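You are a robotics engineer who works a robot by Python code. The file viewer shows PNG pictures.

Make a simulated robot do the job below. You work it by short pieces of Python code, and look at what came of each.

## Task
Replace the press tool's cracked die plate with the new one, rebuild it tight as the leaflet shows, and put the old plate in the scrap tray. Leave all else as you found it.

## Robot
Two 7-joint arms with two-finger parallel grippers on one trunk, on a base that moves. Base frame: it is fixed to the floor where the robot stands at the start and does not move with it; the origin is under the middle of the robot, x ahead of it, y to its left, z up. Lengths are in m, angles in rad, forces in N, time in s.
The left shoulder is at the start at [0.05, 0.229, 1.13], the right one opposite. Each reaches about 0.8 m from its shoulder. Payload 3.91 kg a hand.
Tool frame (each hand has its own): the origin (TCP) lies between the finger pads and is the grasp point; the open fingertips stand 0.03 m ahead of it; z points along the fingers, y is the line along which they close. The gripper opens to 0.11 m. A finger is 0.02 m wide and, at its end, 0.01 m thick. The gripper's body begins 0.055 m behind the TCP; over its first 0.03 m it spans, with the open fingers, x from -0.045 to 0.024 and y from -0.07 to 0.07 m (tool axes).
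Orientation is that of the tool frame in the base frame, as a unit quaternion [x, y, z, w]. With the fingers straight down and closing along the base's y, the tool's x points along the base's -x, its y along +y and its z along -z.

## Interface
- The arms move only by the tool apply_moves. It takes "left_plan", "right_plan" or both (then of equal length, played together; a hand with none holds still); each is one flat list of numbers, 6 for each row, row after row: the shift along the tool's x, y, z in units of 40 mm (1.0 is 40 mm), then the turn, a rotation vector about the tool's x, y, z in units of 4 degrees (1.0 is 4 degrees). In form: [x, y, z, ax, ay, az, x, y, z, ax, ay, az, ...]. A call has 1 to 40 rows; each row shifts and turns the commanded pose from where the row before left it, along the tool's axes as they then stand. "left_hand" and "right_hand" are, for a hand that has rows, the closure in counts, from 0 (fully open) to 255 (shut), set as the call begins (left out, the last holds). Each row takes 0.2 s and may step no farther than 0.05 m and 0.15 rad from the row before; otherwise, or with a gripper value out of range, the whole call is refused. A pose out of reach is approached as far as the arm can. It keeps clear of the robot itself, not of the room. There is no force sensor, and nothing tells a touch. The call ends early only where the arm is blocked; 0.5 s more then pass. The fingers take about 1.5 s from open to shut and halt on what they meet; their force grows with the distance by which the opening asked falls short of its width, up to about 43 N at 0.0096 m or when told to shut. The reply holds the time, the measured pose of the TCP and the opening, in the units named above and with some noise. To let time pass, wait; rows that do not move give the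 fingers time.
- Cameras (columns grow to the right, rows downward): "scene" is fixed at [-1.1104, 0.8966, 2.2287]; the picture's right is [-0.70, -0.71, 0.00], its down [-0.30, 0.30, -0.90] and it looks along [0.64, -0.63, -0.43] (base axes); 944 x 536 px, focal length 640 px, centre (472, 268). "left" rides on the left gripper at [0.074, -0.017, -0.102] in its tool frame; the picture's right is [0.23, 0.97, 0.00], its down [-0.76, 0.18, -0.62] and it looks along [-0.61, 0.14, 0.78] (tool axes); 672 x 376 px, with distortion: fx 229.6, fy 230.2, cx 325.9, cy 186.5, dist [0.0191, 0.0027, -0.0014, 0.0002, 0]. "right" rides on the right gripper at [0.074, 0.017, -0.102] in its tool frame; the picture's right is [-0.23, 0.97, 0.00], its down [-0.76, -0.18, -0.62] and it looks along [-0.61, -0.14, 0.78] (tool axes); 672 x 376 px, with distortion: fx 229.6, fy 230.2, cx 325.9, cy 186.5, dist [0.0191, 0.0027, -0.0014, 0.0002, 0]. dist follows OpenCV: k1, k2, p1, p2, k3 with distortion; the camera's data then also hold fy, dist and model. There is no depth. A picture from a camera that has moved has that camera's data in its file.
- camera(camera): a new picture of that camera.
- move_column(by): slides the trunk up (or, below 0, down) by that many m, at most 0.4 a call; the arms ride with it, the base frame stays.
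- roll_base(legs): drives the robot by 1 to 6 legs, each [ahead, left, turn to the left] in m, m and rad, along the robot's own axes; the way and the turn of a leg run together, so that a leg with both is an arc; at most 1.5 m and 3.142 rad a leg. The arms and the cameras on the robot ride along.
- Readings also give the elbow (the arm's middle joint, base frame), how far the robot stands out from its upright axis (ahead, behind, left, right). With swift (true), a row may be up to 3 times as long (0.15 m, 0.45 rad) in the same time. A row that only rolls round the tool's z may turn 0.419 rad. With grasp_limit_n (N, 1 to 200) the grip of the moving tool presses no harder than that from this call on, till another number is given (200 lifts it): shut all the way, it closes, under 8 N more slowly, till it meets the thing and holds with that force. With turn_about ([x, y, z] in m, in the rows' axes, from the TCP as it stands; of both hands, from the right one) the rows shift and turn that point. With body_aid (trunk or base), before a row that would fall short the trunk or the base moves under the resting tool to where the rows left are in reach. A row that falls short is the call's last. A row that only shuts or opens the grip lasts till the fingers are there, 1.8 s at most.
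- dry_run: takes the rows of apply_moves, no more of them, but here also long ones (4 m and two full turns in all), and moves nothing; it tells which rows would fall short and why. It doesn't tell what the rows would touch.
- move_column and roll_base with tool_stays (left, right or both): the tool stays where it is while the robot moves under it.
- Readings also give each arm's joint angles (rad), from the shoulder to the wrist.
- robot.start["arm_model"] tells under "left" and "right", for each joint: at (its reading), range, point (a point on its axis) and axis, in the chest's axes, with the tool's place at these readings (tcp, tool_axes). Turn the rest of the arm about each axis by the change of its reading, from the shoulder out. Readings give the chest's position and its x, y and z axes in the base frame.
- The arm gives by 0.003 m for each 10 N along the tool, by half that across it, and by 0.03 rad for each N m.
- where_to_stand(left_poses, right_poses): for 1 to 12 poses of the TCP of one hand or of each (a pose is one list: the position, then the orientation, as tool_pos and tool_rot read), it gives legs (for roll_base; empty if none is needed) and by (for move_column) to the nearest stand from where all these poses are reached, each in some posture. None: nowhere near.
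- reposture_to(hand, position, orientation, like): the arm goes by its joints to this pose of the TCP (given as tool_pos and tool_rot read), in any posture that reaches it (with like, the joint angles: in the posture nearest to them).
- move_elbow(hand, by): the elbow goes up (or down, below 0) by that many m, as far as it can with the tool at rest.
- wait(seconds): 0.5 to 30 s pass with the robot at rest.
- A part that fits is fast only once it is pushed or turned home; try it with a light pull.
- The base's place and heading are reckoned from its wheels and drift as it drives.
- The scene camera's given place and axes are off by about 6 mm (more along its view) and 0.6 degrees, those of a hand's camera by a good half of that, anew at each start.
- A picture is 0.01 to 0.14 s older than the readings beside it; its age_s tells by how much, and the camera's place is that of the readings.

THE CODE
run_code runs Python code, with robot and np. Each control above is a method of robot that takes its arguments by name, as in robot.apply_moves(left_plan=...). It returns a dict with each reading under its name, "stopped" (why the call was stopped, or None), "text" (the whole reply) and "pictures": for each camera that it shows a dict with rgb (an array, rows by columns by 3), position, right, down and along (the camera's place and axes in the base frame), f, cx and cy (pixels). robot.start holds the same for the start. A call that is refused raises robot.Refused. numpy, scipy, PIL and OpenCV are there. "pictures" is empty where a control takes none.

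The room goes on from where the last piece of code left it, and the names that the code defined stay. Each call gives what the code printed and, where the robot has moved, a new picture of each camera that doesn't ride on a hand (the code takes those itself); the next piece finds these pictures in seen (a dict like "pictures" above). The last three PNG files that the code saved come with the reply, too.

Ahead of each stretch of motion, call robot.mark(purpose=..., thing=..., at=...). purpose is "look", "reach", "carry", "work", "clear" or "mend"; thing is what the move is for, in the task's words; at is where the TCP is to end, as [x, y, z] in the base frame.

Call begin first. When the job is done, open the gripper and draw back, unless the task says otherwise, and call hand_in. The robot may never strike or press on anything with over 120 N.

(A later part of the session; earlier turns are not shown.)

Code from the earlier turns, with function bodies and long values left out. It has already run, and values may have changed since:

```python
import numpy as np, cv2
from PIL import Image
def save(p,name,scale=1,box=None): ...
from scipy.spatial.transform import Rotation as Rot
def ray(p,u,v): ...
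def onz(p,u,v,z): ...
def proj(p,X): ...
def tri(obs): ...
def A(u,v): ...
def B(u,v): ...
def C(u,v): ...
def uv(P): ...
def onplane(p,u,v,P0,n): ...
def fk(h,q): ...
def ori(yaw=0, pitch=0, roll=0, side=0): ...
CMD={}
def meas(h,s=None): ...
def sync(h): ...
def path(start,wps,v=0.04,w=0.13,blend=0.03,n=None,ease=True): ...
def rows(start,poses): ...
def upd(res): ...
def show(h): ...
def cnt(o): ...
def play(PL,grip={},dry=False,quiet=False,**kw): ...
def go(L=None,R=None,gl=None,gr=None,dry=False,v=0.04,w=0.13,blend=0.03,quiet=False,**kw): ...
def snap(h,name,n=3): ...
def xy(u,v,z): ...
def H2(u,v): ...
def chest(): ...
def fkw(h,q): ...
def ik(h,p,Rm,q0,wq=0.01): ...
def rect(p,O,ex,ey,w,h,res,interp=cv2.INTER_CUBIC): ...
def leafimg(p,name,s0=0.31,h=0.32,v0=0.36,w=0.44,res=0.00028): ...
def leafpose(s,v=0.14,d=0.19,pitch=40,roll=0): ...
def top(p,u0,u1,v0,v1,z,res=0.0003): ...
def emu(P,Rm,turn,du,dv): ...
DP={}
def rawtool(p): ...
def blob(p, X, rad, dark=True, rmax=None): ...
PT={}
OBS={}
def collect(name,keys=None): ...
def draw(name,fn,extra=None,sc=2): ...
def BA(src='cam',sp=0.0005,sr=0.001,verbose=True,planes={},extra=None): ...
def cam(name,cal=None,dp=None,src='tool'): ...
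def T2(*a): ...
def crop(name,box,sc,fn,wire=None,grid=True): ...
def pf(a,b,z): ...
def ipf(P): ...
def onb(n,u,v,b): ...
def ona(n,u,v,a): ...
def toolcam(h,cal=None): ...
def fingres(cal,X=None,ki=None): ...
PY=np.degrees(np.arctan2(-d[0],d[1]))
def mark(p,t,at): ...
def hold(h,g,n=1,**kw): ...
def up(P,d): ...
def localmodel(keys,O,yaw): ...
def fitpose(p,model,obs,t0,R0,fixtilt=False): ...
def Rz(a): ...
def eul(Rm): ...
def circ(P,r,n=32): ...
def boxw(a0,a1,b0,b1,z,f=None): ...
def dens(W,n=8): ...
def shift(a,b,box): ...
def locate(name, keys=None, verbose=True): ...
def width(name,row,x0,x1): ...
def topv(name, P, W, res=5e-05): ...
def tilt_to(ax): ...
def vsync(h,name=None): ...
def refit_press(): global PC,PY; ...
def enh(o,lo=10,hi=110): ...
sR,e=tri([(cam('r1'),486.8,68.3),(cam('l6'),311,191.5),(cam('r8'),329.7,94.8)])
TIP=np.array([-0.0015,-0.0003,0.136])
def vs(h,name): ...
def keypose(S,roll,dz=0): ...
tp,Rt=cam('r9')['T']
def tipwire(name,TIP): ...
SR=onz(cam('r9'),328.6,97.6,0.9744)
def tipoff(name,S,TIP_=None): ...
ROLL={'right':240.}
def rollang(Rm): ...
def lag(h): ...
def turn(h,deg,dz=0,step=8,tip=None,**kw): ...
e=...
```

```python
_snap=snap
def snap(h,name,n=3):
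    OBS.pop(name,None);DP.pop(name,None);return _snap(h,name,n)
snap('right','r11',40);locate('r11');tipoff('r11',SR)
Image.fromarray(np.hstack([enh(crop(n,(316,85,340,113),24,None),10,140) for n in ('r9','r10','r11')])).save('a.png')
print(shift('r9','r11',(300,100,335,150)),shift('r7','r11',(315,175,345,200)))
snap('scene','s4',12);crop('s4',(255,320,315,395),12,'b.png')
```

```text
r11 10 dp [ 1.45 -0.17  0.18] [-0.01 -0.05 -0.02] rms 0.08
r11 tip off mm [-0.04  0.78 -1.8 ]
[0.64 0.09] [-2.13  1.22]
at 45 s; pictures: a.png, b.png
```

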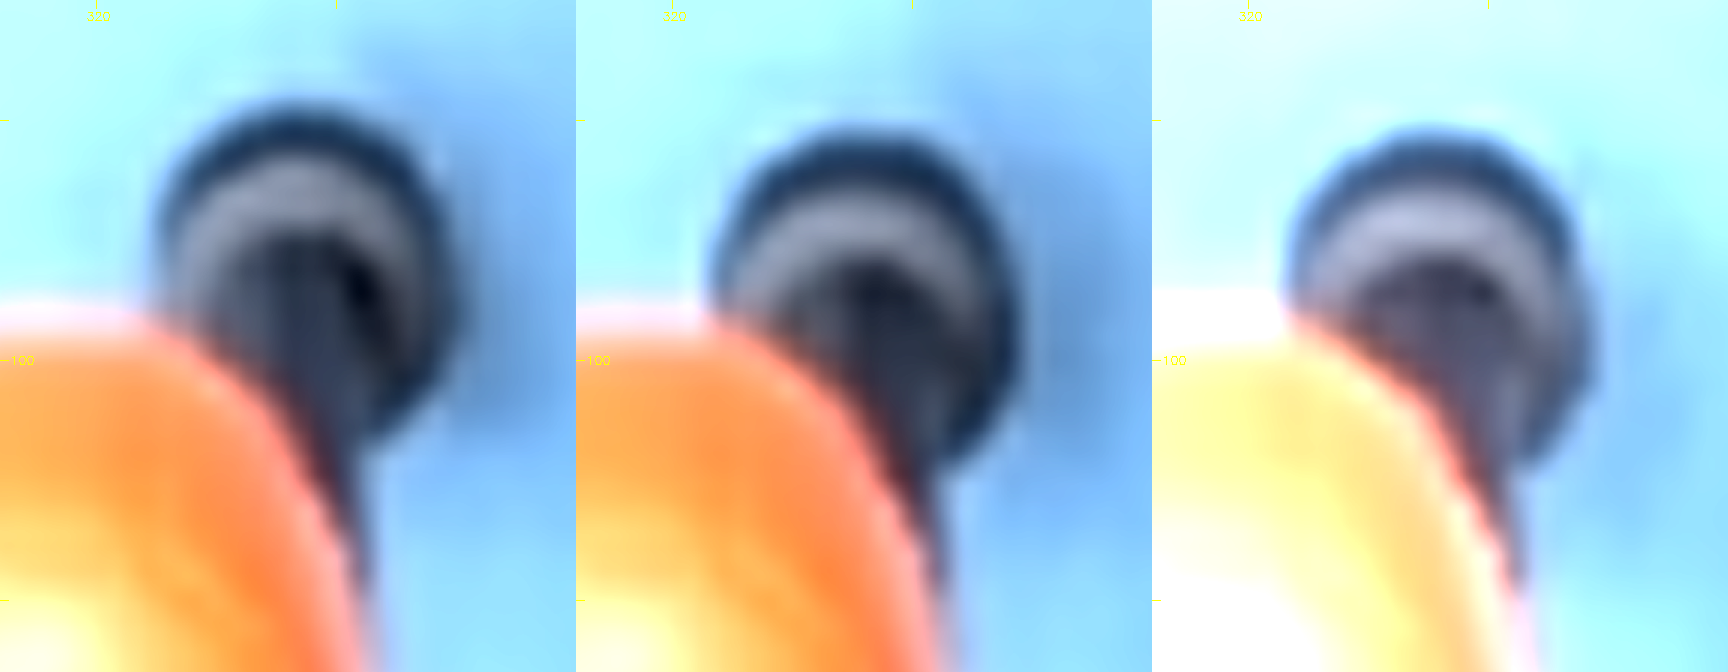

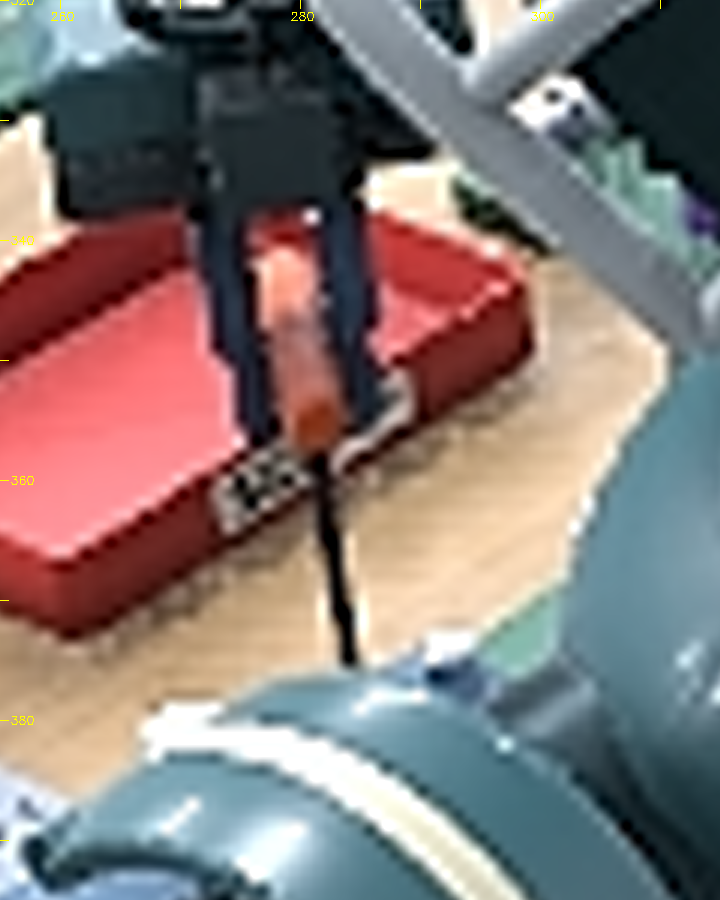

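```python
for i in range(2):
    turn('right',-22,step=8);print('lag',lag('right'))
    n='r12_%d'%i;snap('right',n,12);locate(n);tipoff(n,SR)
Image.fromarray(np.hstack([crop(n,(290,85,350,205),7,None) for n in ('r10','r11','r12_0','r12_1')])).save('a.png')
```

```text
right t=46.2 pos [0.595  0.1055 1.1093] err mm [-0.5  0.9  4.4] rot err deg [-0.11  0.57 -0.01] open 0.0153 q [ 2.18  0.37 -1.65  1.88 -0.98  1.54  1.73]
lag 0.0122013473715901
r12_0 3 dp [ 1.78 -0.13 -0.44] [-0.02 -0.02  0.01] rms 0.06
r12_0 tip off mm [ 0.09  0.49 -1.52]
right t=47.2 pos [0.5938 0.1065 1.1087] err mm [-1.7  1.4  3.8] rot err deg [-0.4   0.27 -0.01] open 0.0153 q [ 2.13  0.37 -1.6   1.88 -1.01  1.58  1.38]
lag 0.005957019783551072
r12_1 7 dp [2.14 0.45 0.43] [-0.02 -0.07  0.02] rms 0.08
r12_1 tip off mm [ 0.11  0.8  -1.26]
at 47 s; pictures: scene, a.png
```

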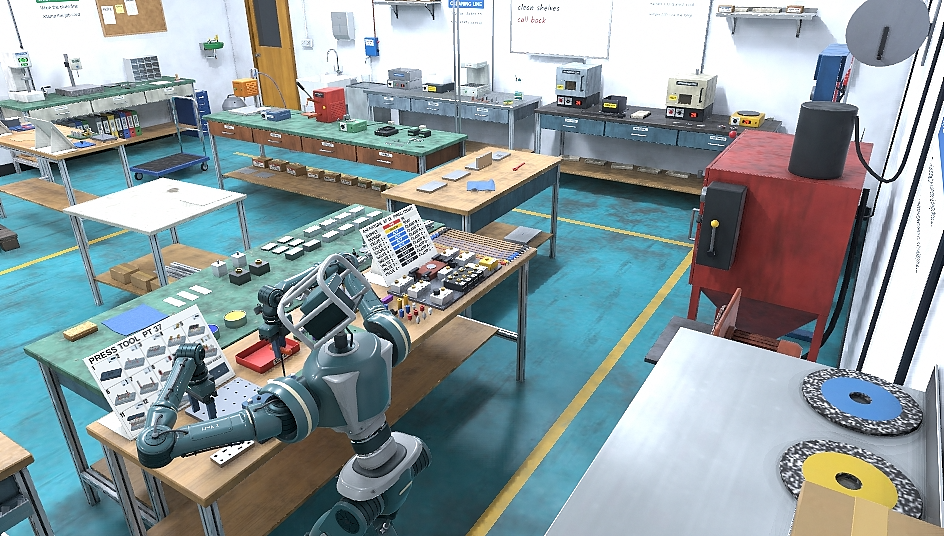

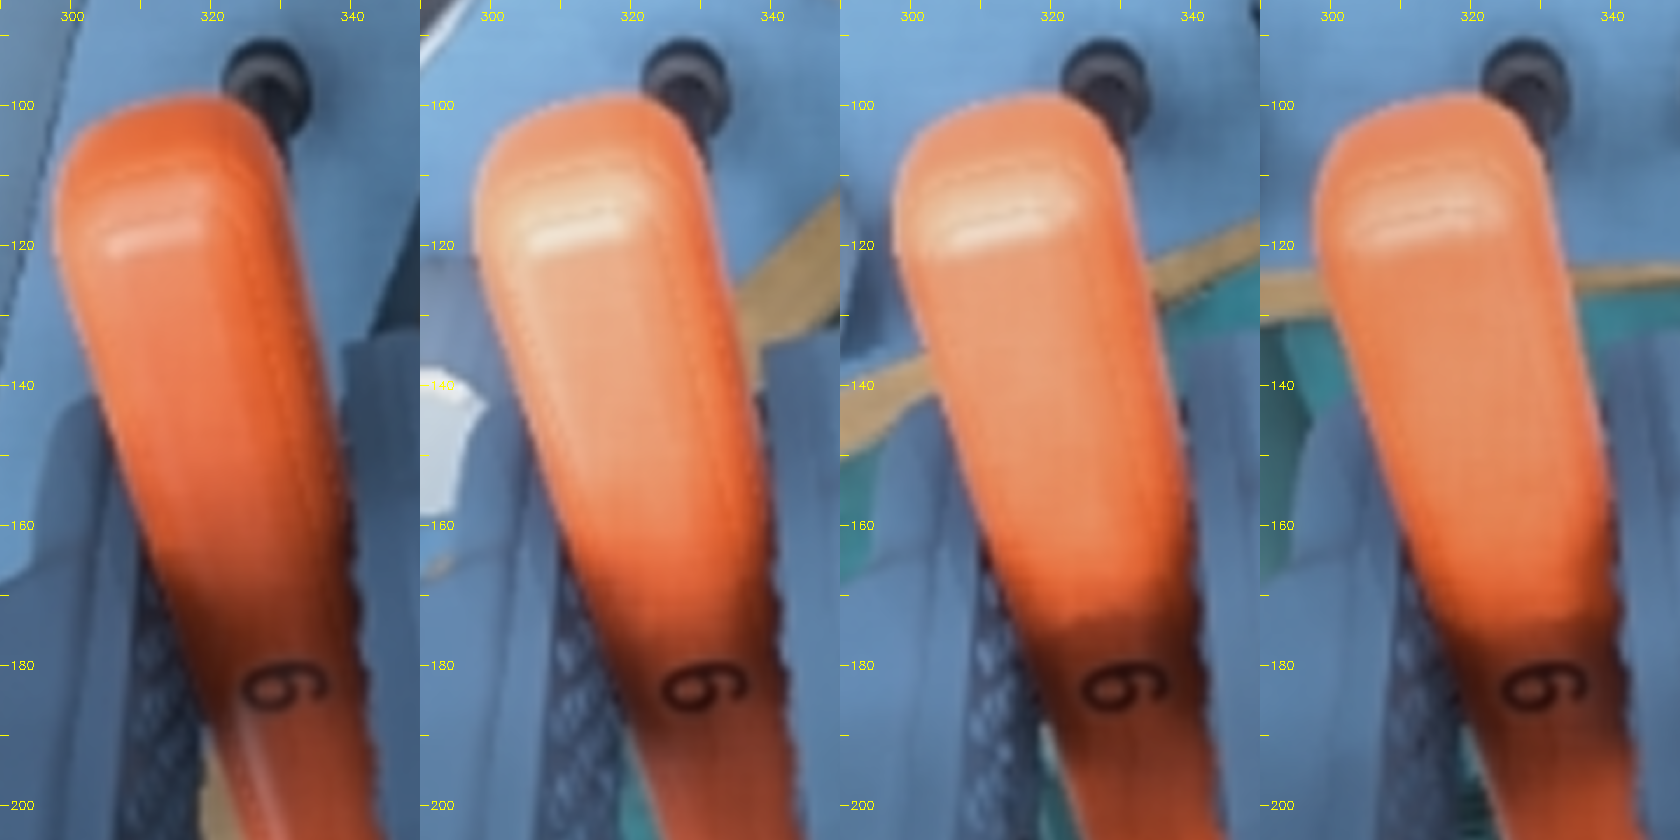

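```python
def spin(h,deg,step=18,tip=None,dz0=0,**kw):
    # pure rolls about the tip, after an optional small rise
    tip=TIP if tip is None else tip;p,Rm=CMD[h];n=int(np.ceil(abs(deg)/step))+1
    wt=np.ones(n);wt[0]=wt[-1]=0.5;wt=wt/wt.sum()*deg;pl=[]
    for i,a in enumerate(wt):
        pl+=[0,0,0,0,0,float(a/4)]
    if dz0: pl=[0,0,float(-dz0/0.04),0,0,0]+pl
    res=upd(robot.apply_moves(**{h+'_plan':pl},turn_about=[float(x) for x in tip],**kw))
    c=p+Rm@tip-Rm[:,2]*dz0;Q=Rm@Rz(deg);CMD[h]=(c-Q@tip,Q);ROLL[h]=ROLL.get(h,0)+deg;show(h);return res
print(ROLL)
mark('work','top screw (right)',CMD['right'][0])
spin('right',-168,dz0=0.002)
snap('right','r13',8);locate('r13');tipoff('r13',SR)
spin('right',-75,dz0=0.001)
snap('right','r14',8);locate('r14');tipoff('r14',SR)
Image.fromarray(np.hstack([crop(n,(300,75,355,125),10,None) for n in ('r10','r13','r14')])).save('a.png')
```

```text
{'right': 168.0}
right t=49.9 pos [0.5923 0.1079 1.1099] err mm [-0.1  3.   3. ] rot err deg [-0.55 -0.27 -0.03] open 0.0153 q [ 1.93  0.35 -1.38  1.89 -1.14  1.76 -1.45]
r13 24 dp [-0.44 -0.43 -0.25] [0.03 0.   0.  ] rms 0.06
r13 tip off mm [ 0.26  1.27 -0.74]
right t=51.9 pos [0.5912 0.1047 1.1103] err mm [-2.3  1.3  2.4] rot err deg [ 0.08 -0.08  0.36] open 0.0153 q [ 1.87  0.35 -1.32  1.9  -1.18  1.8  -2.75]
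r14 16 dp [ 1.5  -0.42 -0.26] [-0.04  0.01  0.07] rms 0.06
r14 tip off mm [-0.5   1.04 -0.36]
at 52 s; pictures: scene, a.png
```

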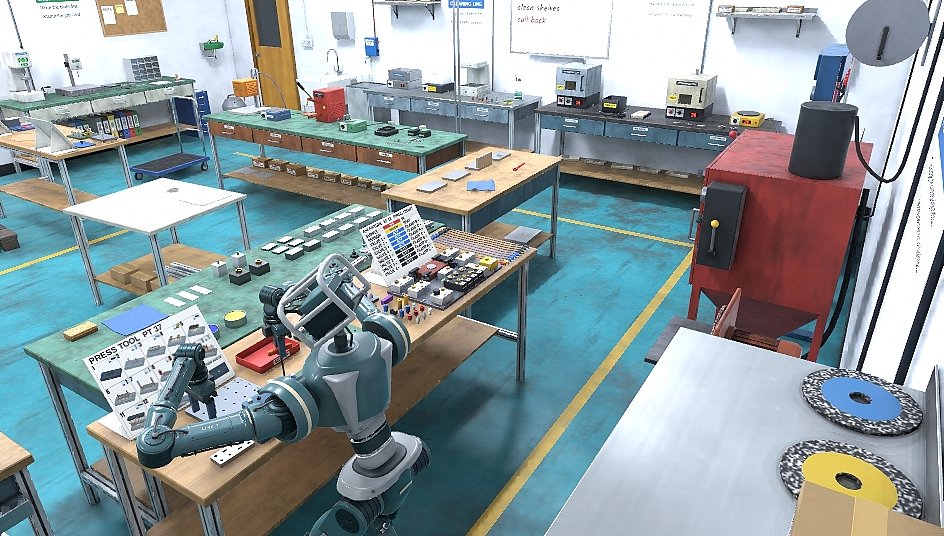

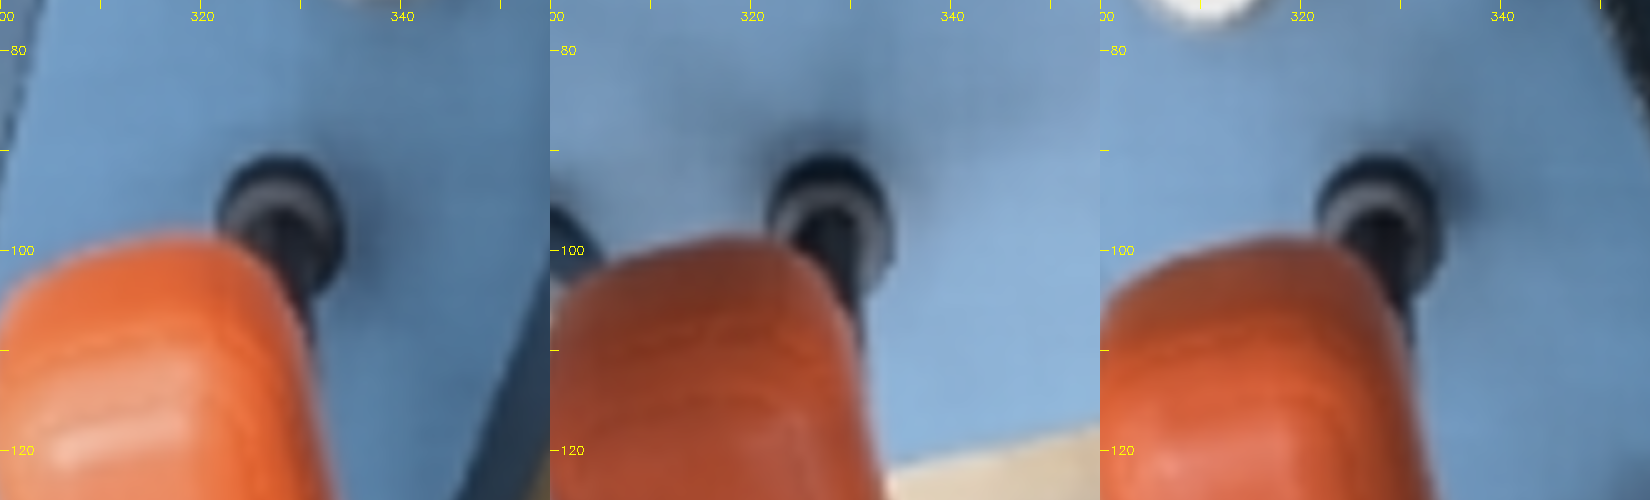

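```python
NPIC=[0]
def look(h,n=4,verbose=False):
    NPIC[0]+=1;name='%s_%d'%(h[0],NPIC[0]);snap(h,name,n);d=locate(name,verbose=verbose)
    if d is None: print('no holes seen in',name)
    return name
def spin(h,deg,step=22,tip=None,pre=(),post=(),rise=0,**kw):
    tip=TIP if tip is None else tip;p,Rm=CMD[h];n=int(np.ceil(abs(deg)/step))+1
    wt=np.ones(n);wt[0]=wt[-1]=0.5;wt=wt/wt.sum()*deg;pl=[]
    for d in pre: pl+=[0,0,float(-d/0.04),0,0,0]
    for a in wt: pl+=[0,0,0,0,0,float(a/4)]
    for d in post: pl+=[0,0,float(-d/0.04),0,0,0]
    res=upd(robot.apply_moves(**{h+'_plan':pl},turn_about=[float(x) for x in tip],**kw))
    c=p+Rm@tip-Rm[:,2]*(sum(pre)+sum(post));Q=Rm@Rz(deg);CMD[h]=(c-Q@tip,Q);ROLL[h]=ROLL.get(h,0)+deg;return res
SRK=SR+(pf(0,0.0008,0)-pf(0,0,0))
def seat(S,dz,push=0.002,h='right'):
    # S: socket; dz: model-tip height when seated
    n=look(h);d=tipoff(n,S);vs(h,n)
    go(R=[keypose(S,ROLL[h],dz+0.0065)+(0.004,),keypose(S,ROLL[h],dz-push)+(0.004,)],blend=0,quiet=True)
    n=look(h);return tipoff(n,S)
def stroke(S,dz,back=306,fwd=-306,lift=0.0105,push=0.002):
    spin('right',back,pre=(lift*0.6,lift*0.4))
    d=seat(S,dz,push)
    if d[2]>dz*1000+2: print('NOT SEATED');return d
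    spin('right',fwd,step=20);show('right');print('lag %.2f'%lag('right'))
    return tipoff(look('right'),S)
d=stroke(SRK,-0.0004)
```

```text
r_1 tip off mm [-0.33 -1.67  8.05]
r_2 tip off mm [-0.21  0.18 -0.02]
right t=60.7 pos [0.5929 0.1068 1.1118] err mm [-0.5  2.6  3.8] rot err deg [-0.25 -0.07 -0.37] open 0.0153 q [ 1.86  0.34 -1.3   1.9  -1.18  1.82 -2.73]
lag 0.37
r_3 tip off mm [-0.36  0.28  0.98]
at 61 s; pictures: scene
```

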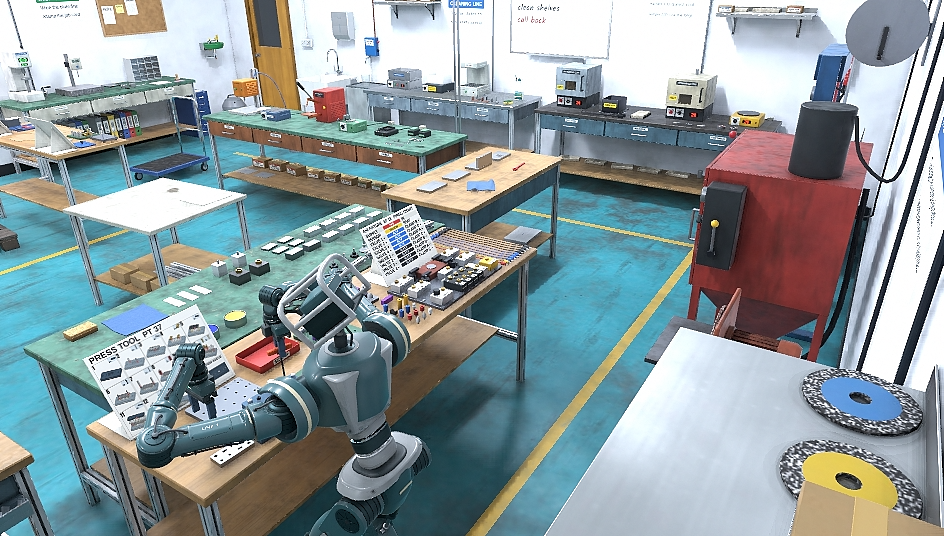

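```python
d=stroke(SRK,0.0010,lift=0.0115,push=0.0012)
Image.fromarray(np.hstack([crop(n,(300,75,355,125),8,None) for n in ('r_3','r_4','r_5','r_6')])).save('a.png')
```

```text
r_4 tip off mm [0.91 0.95 9.25]
r_5 tip off mm [-0.01 -0.47  0.87]
right t=69.3 pos [0.5906 0.1037 1.112 ] err mm [-2.8 -0.5  1.8] rot err deg [ 0.21 -0.58 -0.21] open 0.0153 q [ 1.86  0.35 -1.29  1.91 -1.19  1.82 -2.72]
lag 0.21
r_6 tip off mm [-0.53  0.2   1.74]
at 69 s; pictures: scene, a.png
```

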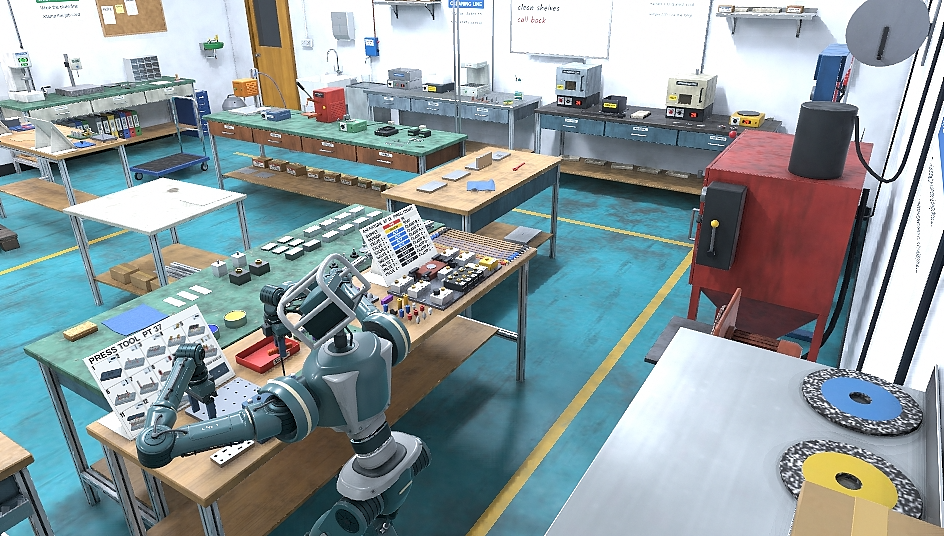

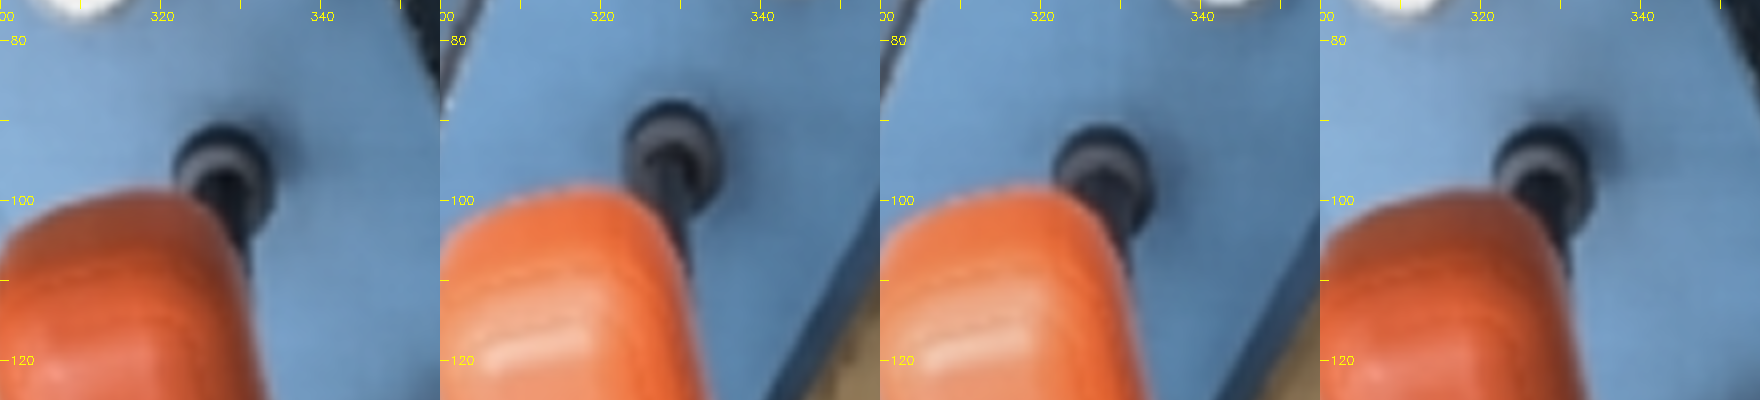

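```python
d=stroke(SRK,0.0018,lift=0.0105,push=0.0012)
```

```text
r_7 tip off mm [ 0.24  0.34 11.46]
r_8 tip off mm [-0.31 -0.04  1.68]
right t=78.2 pos [0.5913 0.1052 1.1124] err mm [-2.1  1.   1.4] rot err deg [-0.03 -0.65 -0.21] open 0.0153 q [ 1.87  0.34 -1.3   1.9  -1.18  1.82 -2.73]
lag 0.21
r_9 tip off mm [-0.54  0.11  2.29]
at 78 s; pictures: scene
```

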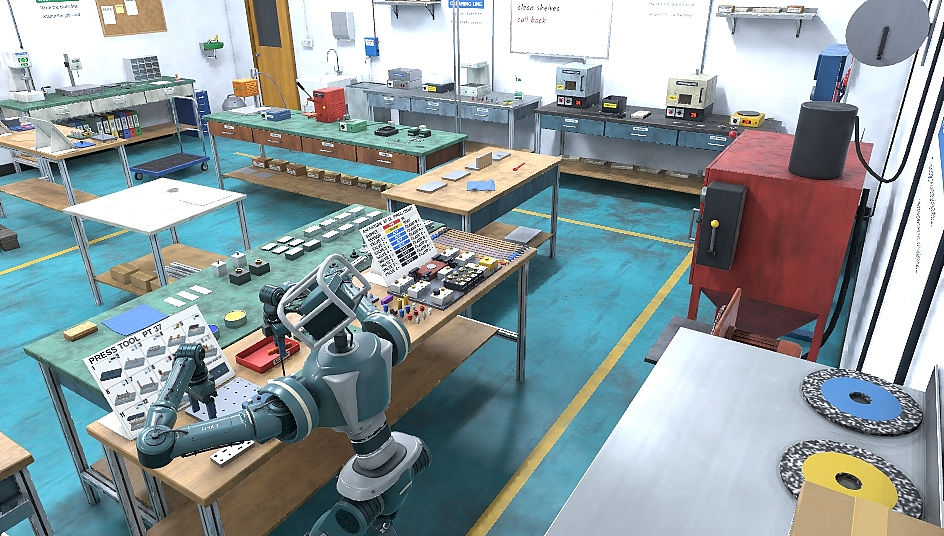

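```python
SLK=pf(-0.0004,0.0544,0.9744)
def lerp_roll(S0,dz0,S1,dz1,r0,r1,zclear):
    m=(S0+S1)/2;m[2]=S0[2]
    return [keypose(S0,r0,dz0+0.014)+(0.008,),keypose(S0,r0+(r1-r0)*0.2,zclear-S0[2]),keypose(m,r0+(r1-r0)*0.5,zclear-S0[2]),keypose(S1,r0+(r1-r0)*0.8,zclear-S1[2]),keypose(S1,r1,dz1)]
Rw=lerp_roll(SRK,0.002,SLK,0.008,ROLL['right'],240,1.027)
go(R=Rw,dry=True,w=0.35,v=0.02,blend=0.012)
mark('carry','hex key',Rw[-1][0])
go(R=Rw,w=0.35,v=0.02,blend=0.012,swift=True);ROLL['right']=240
n=look('right',12,True);tipoff(n,SLK)
Image.fromarray(np.hstack([enh(crop(n,(316,83,340,113),20,None),10,160),enh(crop(n,(316,83,340,113),20,None,[circ(SLK,.0065),tipwire(n,TIP)]),10,160)])).save('a.png')
```

```text
19 rows: every row is in reach
right t=82.4 pos [0.5747 0.21   1.1178] err mm [-2.9 -0.7 -0.6] rot err deg [-0.2  -0.16 -0.14] open 0.0153 q [ 2.63 -0.12 -2.12  1.57 -0.4   1.23  2.26]
r_10 10 dp [0.8  0.18 0.34] [ 0.   -0.03 -0.  ] rms 0.05
r_10 tip off mm [-1.82 -0.75  7.73]
at 82 s; pictures: scene, a.png
```

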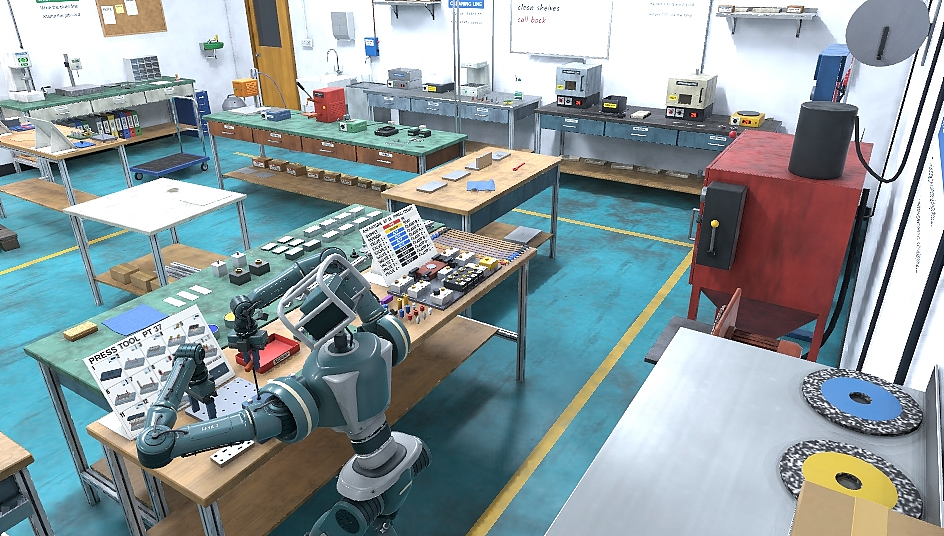

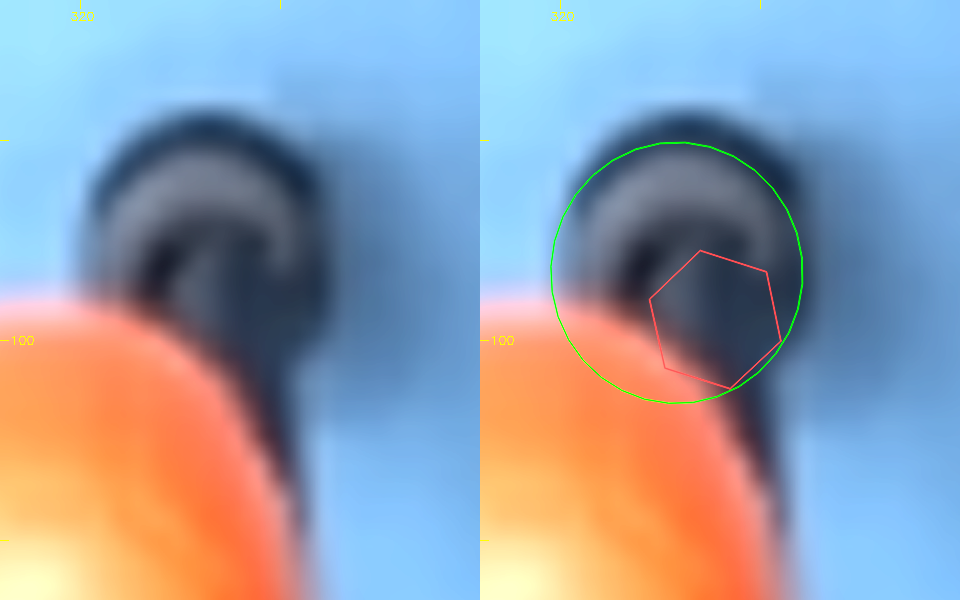

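```python
mark('work','top screw (left)',keypose(SLK,240,-0.002)[0])
d=seat(SLK,-0.002,push=0.0015)
if d[2]<0:
    spin('right',-30,step=10);show('right');print('lag',lag('right'))
    spin('right',-285,step=20);show('right');d=tipoff(look('right'),SLK)
    d=stroke(SLK,d[2]/1000,lift=0.0105,push=0.0012)
    d=stroke(SLK,d[2]/1000,lift=0.0105,push=0.0012)
```

```text
r_11 tip off mm [-1.82 -0.76  7.73]
r_12 tip off mm [ 0.86 -0.7   3.3 ]
at 83 s; pictures: scene
```

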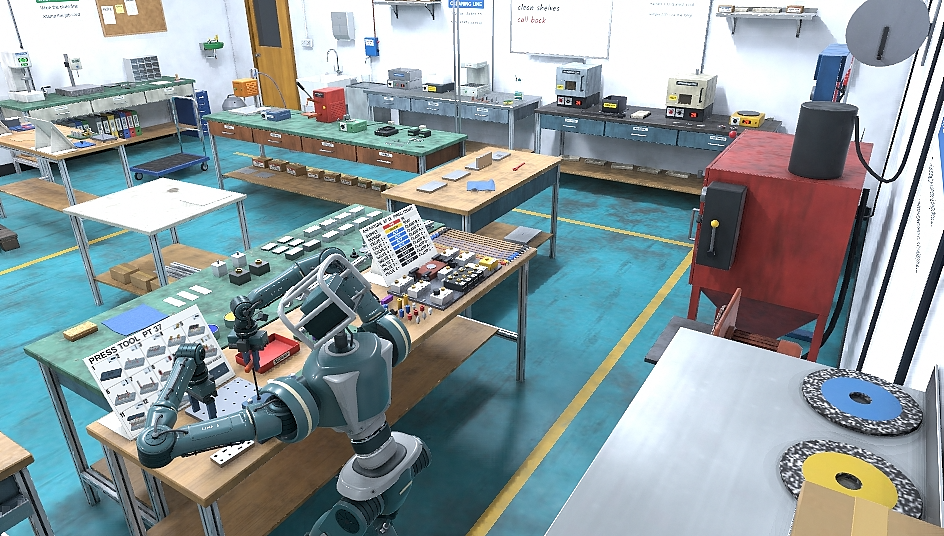

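```python
mark('mend','top screw (left)',keypose(SLK,232,-0.002)[0])
off=pf(-0.00086,0.0007,0)-pf(0,0,0)
p,Rm=CMD['right']
go(R=[(p+off+[0,0,0.0045],Rm,0.005)],quiet=True)
d=tipoff(look('right'),SLK)
turn('right',-10,step=5,dz=-0.002);print(lag('right'))
n=look('right',12);d=tipoff(n,SLK)
Image.fromarray(np.hstack([enh(crop(m,(316,83,340,113),16,None),10,160) for m in ('r_12','r_13',n)])).save('a.png')
```

```text
r_13 tip off mm [ 0.67 -0.77  3.23]
right t=84.8 pos [0.5758 0.2119 1.1094] err mm [-1.1  0.5  0. ] rot err deg [ 0.43 -0.16  0.04] open 0.0153 q [ 2.58 -0.09 -2.09  1.58 -0.46  1.22  2.12]
-0.04012631259358743
r_14 tip off mm [-0.82  0.02 -1.31]
at 85 s; pictures: scene, a.png
```

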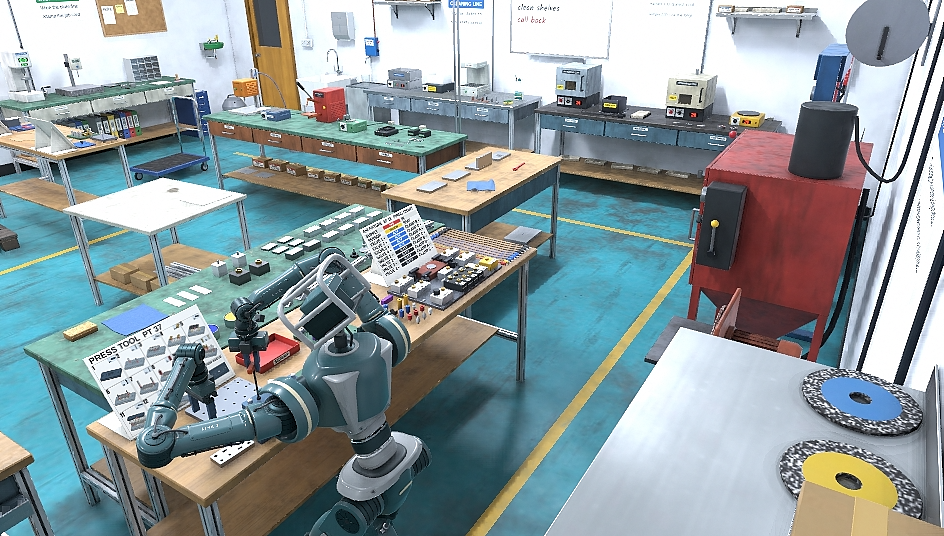

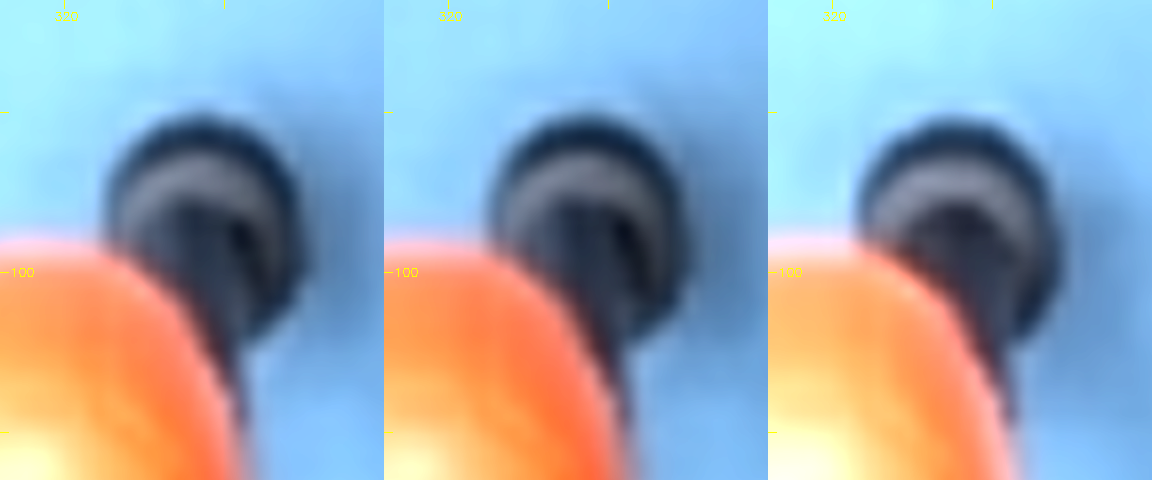

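```python
TIP=np.array([-0.0015,-0.0003,0.139]);SLK=SLK+pf(-0.0005,0,0)-pf(0,0,0)
def seat(S,dz,push=0.0012,h='right',sgn=-1,tries=3):
    n=look(h);d=tipoff(n,S);vs(h,n)
    go(R=[keypose(S,ROLL[h],dz+0.0065)+(0.004,),keypose(S,ROLL[h],dz-push)+(0.004,)],blend=0,quiet=True)
    d=tipoff(look(h),S)
    for i in range(tries):
        if d[2]<dz*1000+2.2: break
        p,Rm=CMD[h];off=pf(-d[0]/1000,-d[1]/1000,0)-pf(0,0,0);c=p+Rm@TIP+off
        o=[(up(c,z)-Rm@Rz(sgn*a)@TIP,Rm@Rz(sgn*a)) for a,z in ((5,0.003),(10,0.002),(16,0.001),(20,0))]
        play({h:o},quiet=True);ROLL[h]+=sgn*20;d=tipoff(look(h),S)
    return d
def stroke(S,dz,back=306,end=-75,lift=0.0105,push=0.0012):
    spin('right',back,pre=(lift*0.6,lift*0.4))
    d=seat(S,dz,push)
    if d[2]>dz*1000+2.2: print('NOT SEATED');return None
    spin('right',end-ROLL['right'],step=20);show('right');print('lag %.2f'%lag('right'))
    return tipoff(look('right'),S)
mark('work','top screw (left)',CMD['right'][0])
spin('right',-75-ROLL['right'],step=18,pre=(-0.001,));show('right');d=tipoff(look('right'),SLK)
for i in range(2):
    d=stroke(SLK,d[2]/1000)
    if d is None: break
```

```text
right t=89.0 pos [0.5745 0.2105 1.1105] err mm [-1.  -0.7  2.1] rot err deg [ 0.23 -0.26  0.28] open 0.0153 q [ 1.86  0.   -1.32  1.58 -1.28  1.81 -2.72]
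r_15 tip off mm [-0.52  0.52 -3.11]
r_16 tip off mm [1.   0.89 4.57]
r_17 tip off mm [ 0.   -0.08 -2.84]
right t=97.9 pos [0.5749 0.2095 1.1116] err mm [-1.1 -1.   2.5] rot err deg [ 0.39 -0.26 -0.29] open 0.0153 q [ 1.87  0.01 -1.33  1.59 -1.26  1.79 -2.71]
lag 0.29
r_18 tip off mm [-0.56  0.25 -2.07]
r_19 tip off mm [-0.04  0.59  5.81]
r_20 tip off mm [ 0.16 -0.26 -1.87]
right t=106.6 pos [0.5755 0.2104 1.1124] err mm [-0.5 -0.1  2.3] rot err deg [0.25 0.07 0.44] open 0.0153 q [ 1.87  0.01 -1.33  1.58 -1.26  1.8  -2.73]
lag -0.44
r_21 tip off mm [-0.47  0.28 -0.94]
at 107 s; pictures: scene
```

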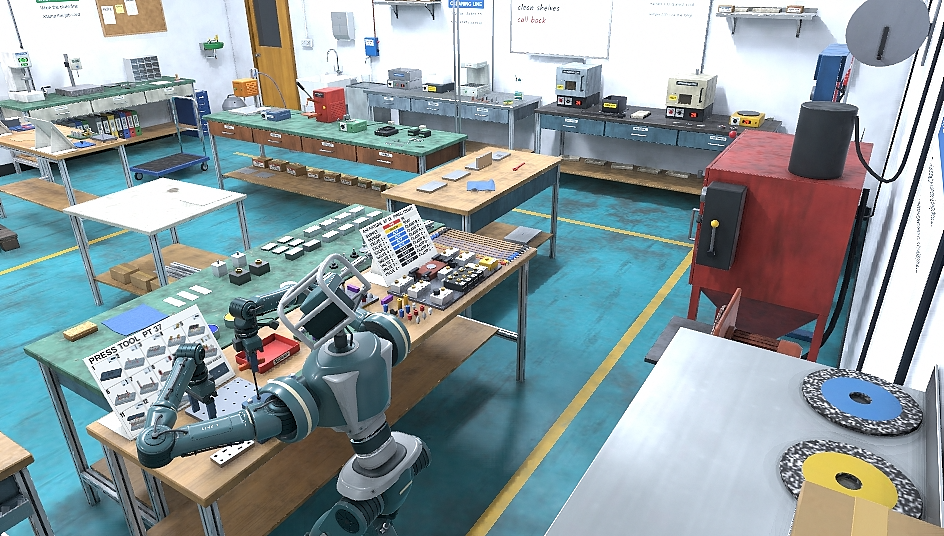

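```python
d=stroke(SLK,d[2]/1000,back=246)
```

```text
r_22 tip off mm [ 0.83 -0.01  7.5 ]
r_23 tip off mm [-0.01  0.15 -0.64]
right t=114.2 pos [0.5756 0.212  1.1136] err mm [-0.4  1.5  2.3] rot err deg [-0.19 -0.48  0.11] open 0.0153 q [ 1.89  0.   -1.34  1.57 -1.25  1.79 -2.72]
lag -0.11
r_24 tip off mm [-0.25  0.24  0.03]
at 114 s; pictures: scene
```

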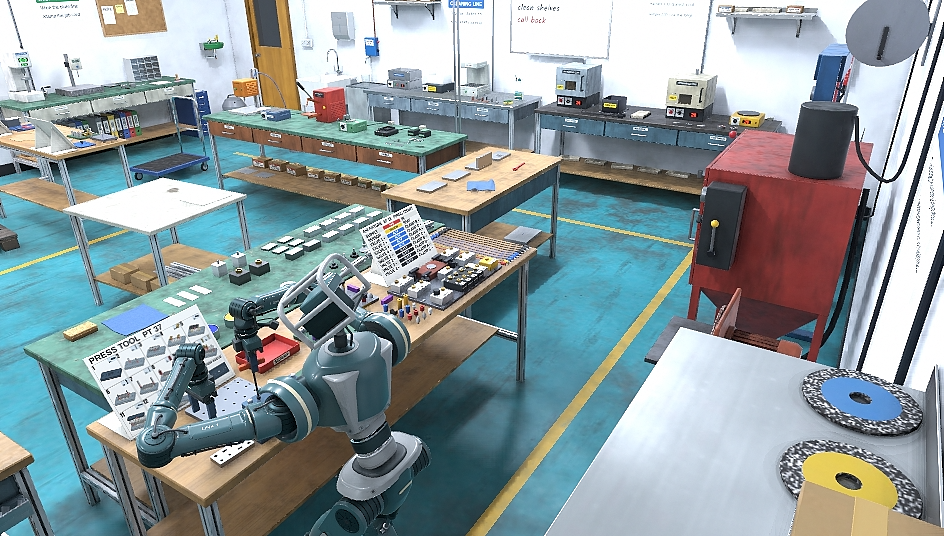

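```python
KEY=PT['k03']+(PT['k03']-PT['k02'])
RKEY=PY-16.5
vs('right','r_24')
Rw=[keypose(SLK,-75,0.018)+(0.008,),keypose(SLK,-70,0.055),keypose(pf(0.03,-0.12,0.9744),-40,0.055),keypose(KEY,RKEY,0.06),keypose(KEY,RKEY,0.005)+(0.025,)]
go(R=Rw,dry=True,blend=0.025)
mark('carry','hex key',keypose(KEY,RKEY,-0.018)[0])
go(R=Rw,blend=0.025);ROLL['right']=RKEY
n=look('right',12,True);tipoff(n,KEY)
Image.fromarray(np.hstack([crop(n,(316,83,340,113),20,None),crop(n,(316,83,340,113),20,None,[circ(KEY,.004),tipwire(n,TIP)])])).save('a.png')
```

```text
17 rows: every row is in reach
right t=118.2 pos [ 0.7476 -0.1561  1.0114] err mm [-1.7 -0.2 -3.3] rot err deg [0.16 0.49 0.05] open 0.0153 q [ 1.81  1.16 -1.64  1.88 -1.42  1.69 -2.45]
r_25 14 dp [ 0.95 -1.26  0.96] [ 0.02  0.01 -0.09] rms 0.06
r_25 tip off mm [-2.13 -0.68  2.67]
at 118 s; pictures: scene, a.png
```

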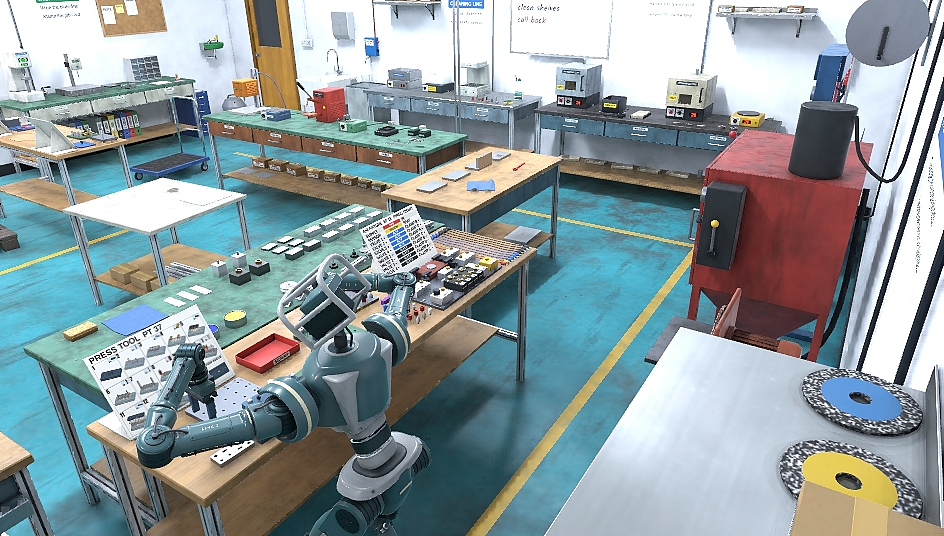

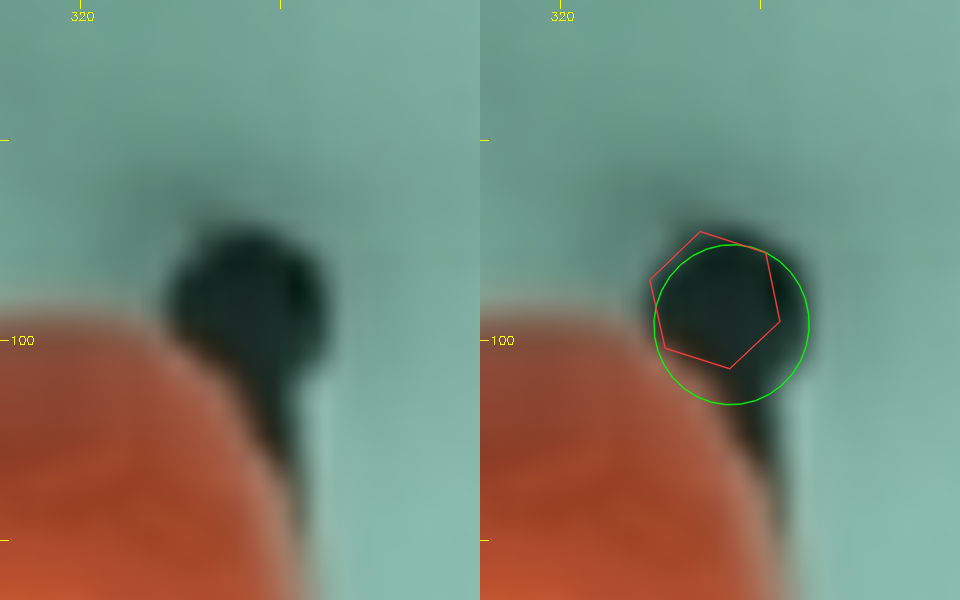

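```python
KEY=(KEY+onz(cam(n),328.5,98.6,KEY[2]))/2
vs('right',n)
go(R=[keypose(KEY,RKEY,0.002)+(0.003,),keypose(KEY,RKEY,-0.004)+(0.004,)],blend=0,quiet=True)
n=look('right');d=tipoff(n,KEY)
if d[2]<-2:
    vs('right',n)
    go(R=[keypose(KEY,RKEY,-0.019)+(0.008,)],quiet=True)
    n=look('right');d=tipoff(n,KEY)
    if d[2]<-16:
        mark('clear','hex key',up(CMD['right'][0],0.05))
        hold('right',cnt(0.034))
        nk=look('right')
        vs('right',nk)
        Rw=[(up(CMD['right'][0],0.05),None),(pf(0.03,-0.16,1.055),ori(PY)),(pf(0,-0.054,1.045),ori(PY))]
        mark('reach','top screw (right)',Rw[-1][0])
        go(R=Rw,blend=0.03)
        n=look('right',8,True);crop(n,(200,40,560,240),4,'a.png');crop(nk,(230,60,430,240),3,'b.png')
```

```text
r_26 tip off mm [ 0.05  1.18 -4.24]
r_27 tip off mm [  0.    -0.65 -19.54]
right t=120.7 pos [ 0.748  -0.1568  0.9906] err mm [-1.  -0.8 -0.1] rot err deg [-0.15  0.21 -0.06] open 0.0343 q [ 1.78  1.16 -1.68  1.9  -1.46  1.63 -2.45]
right t=123.2 pos [0.5934 0.1075 1.0421] err mm [-1.3  2.3 -2.9] rot err deg [-0.2  -0.36 -0.03] open 0.0343 q [ 1.94  0.38 -1.59  1.99 -1.22  1.54 -1.45]
r_29 21 dp [0.29 0.34 1.01] [ 0.15 -0.06 -0.08] rms 0.05
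at 123 s; pictures: scene, a.png, b.png
```

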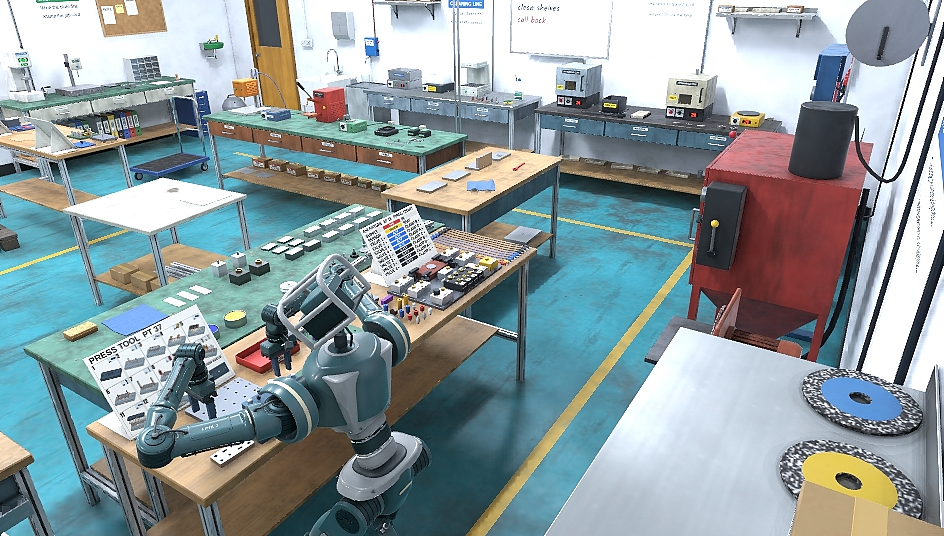

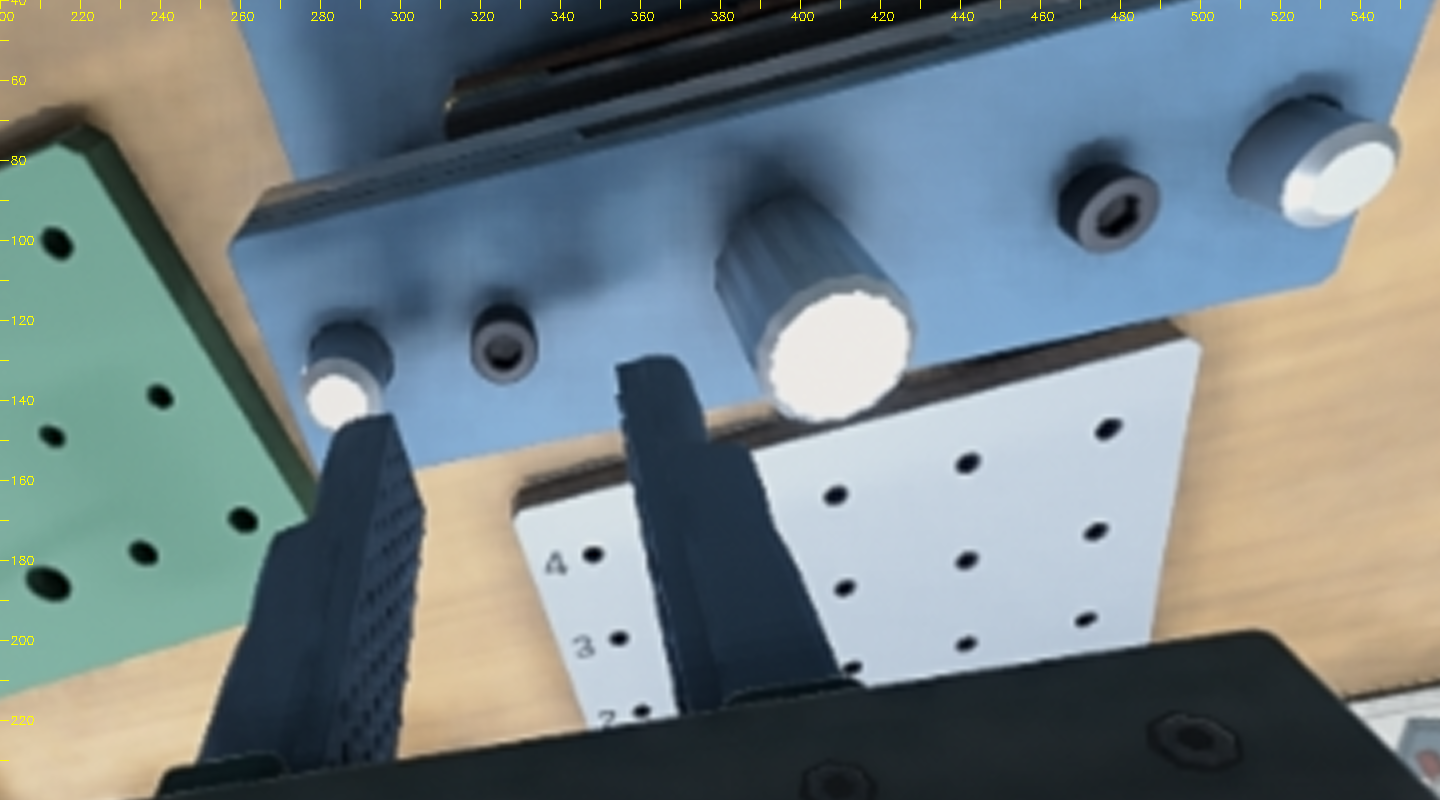

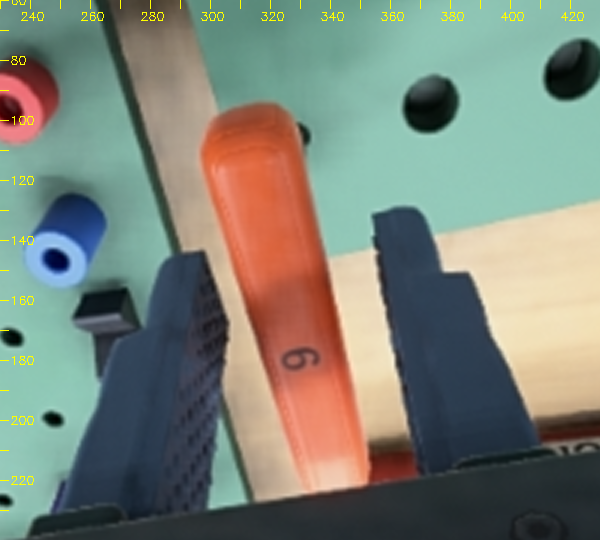

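```python
def zfrom(name,u,v,P):
    o,d=ray(cam(name),u,v);t=((P[:2]-o[:2])@d[:2])/(d[:2]@d[:2]);X=o+d*t;return X[2],(X[:2]-P[:2])*1000
print(zfrom(n,325.6,127.2,SRK),zfrom(n,478.7,93,SLK))
SRC=pf(-0.0004,-0.0539,0.9784);SLC=pf(-0.0006,0.0543,0.9784)
R0=ori(PY)
vs('right',n)
G=np.array([SRC[0],SRC[1],0.9995])
mark('reach','top screw (right)',G)
go(R=[(up(G,0.025),R0,0.02),(G,R0,0.012)],gr=cnt(0.021),blend=0.005)
n=look('right');print((ipf(cam(n)['T'][0])-ipf(G))*1000)
hold('right',255)
n1=look('right');z1=cam(n1)['T'][0][2]
mark('work','top screw (right)',up(G,0.005))
go(R=[(up(CMD['right'][0],0.005),None,0.003)],v=0.003)
n2=look('right');print('rise',(cam(n2)['T'][0][2]-z1)*1000)
Image.fromarray(np.hstack([crop(m,(260,90,400,200),4,None) for m in (n,n1,n2)])).save('a.png')
```

```text
(np.float64(0.9776303694492297), array([0.0112, 0.1572])) (np.float64(0.978048257645933), array([-0.2538,  0.1443]))
right t=124.6 pos [0.5934 0.105  1.    ] err mm [-0.8 -0.2  0.5] rot err deg [-0.14  0.33 -0.03] open 0.0213 q [ 1.86  0.39 -1.65  2.04 -1.31  1.48 -1.44]
[ 0.2465 -0.5454  0.4483]
right t=125.2 pos [0.5949 0.1059 1.0009] err mm [0.7 0.7 1.4] rot err deg [ 0.2   0.36 -0.15] open 0.0115 q [ 1.86  0.39 -1.65  2.04 -1.31  1.48 -1.44]
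right t=126.0 pos [0.5949 0.1059 1.0009] err mm [ 0.7  0.7 -3.6] rot err deg [ 0.19  0.48 -0.03] open 0.0115 q [ 1.86  0.39 -1.65  2.04 -1.31  1.48 -1.43]
rise 0.10290710561910998
at 126 s; pictures: scene, a.png
```

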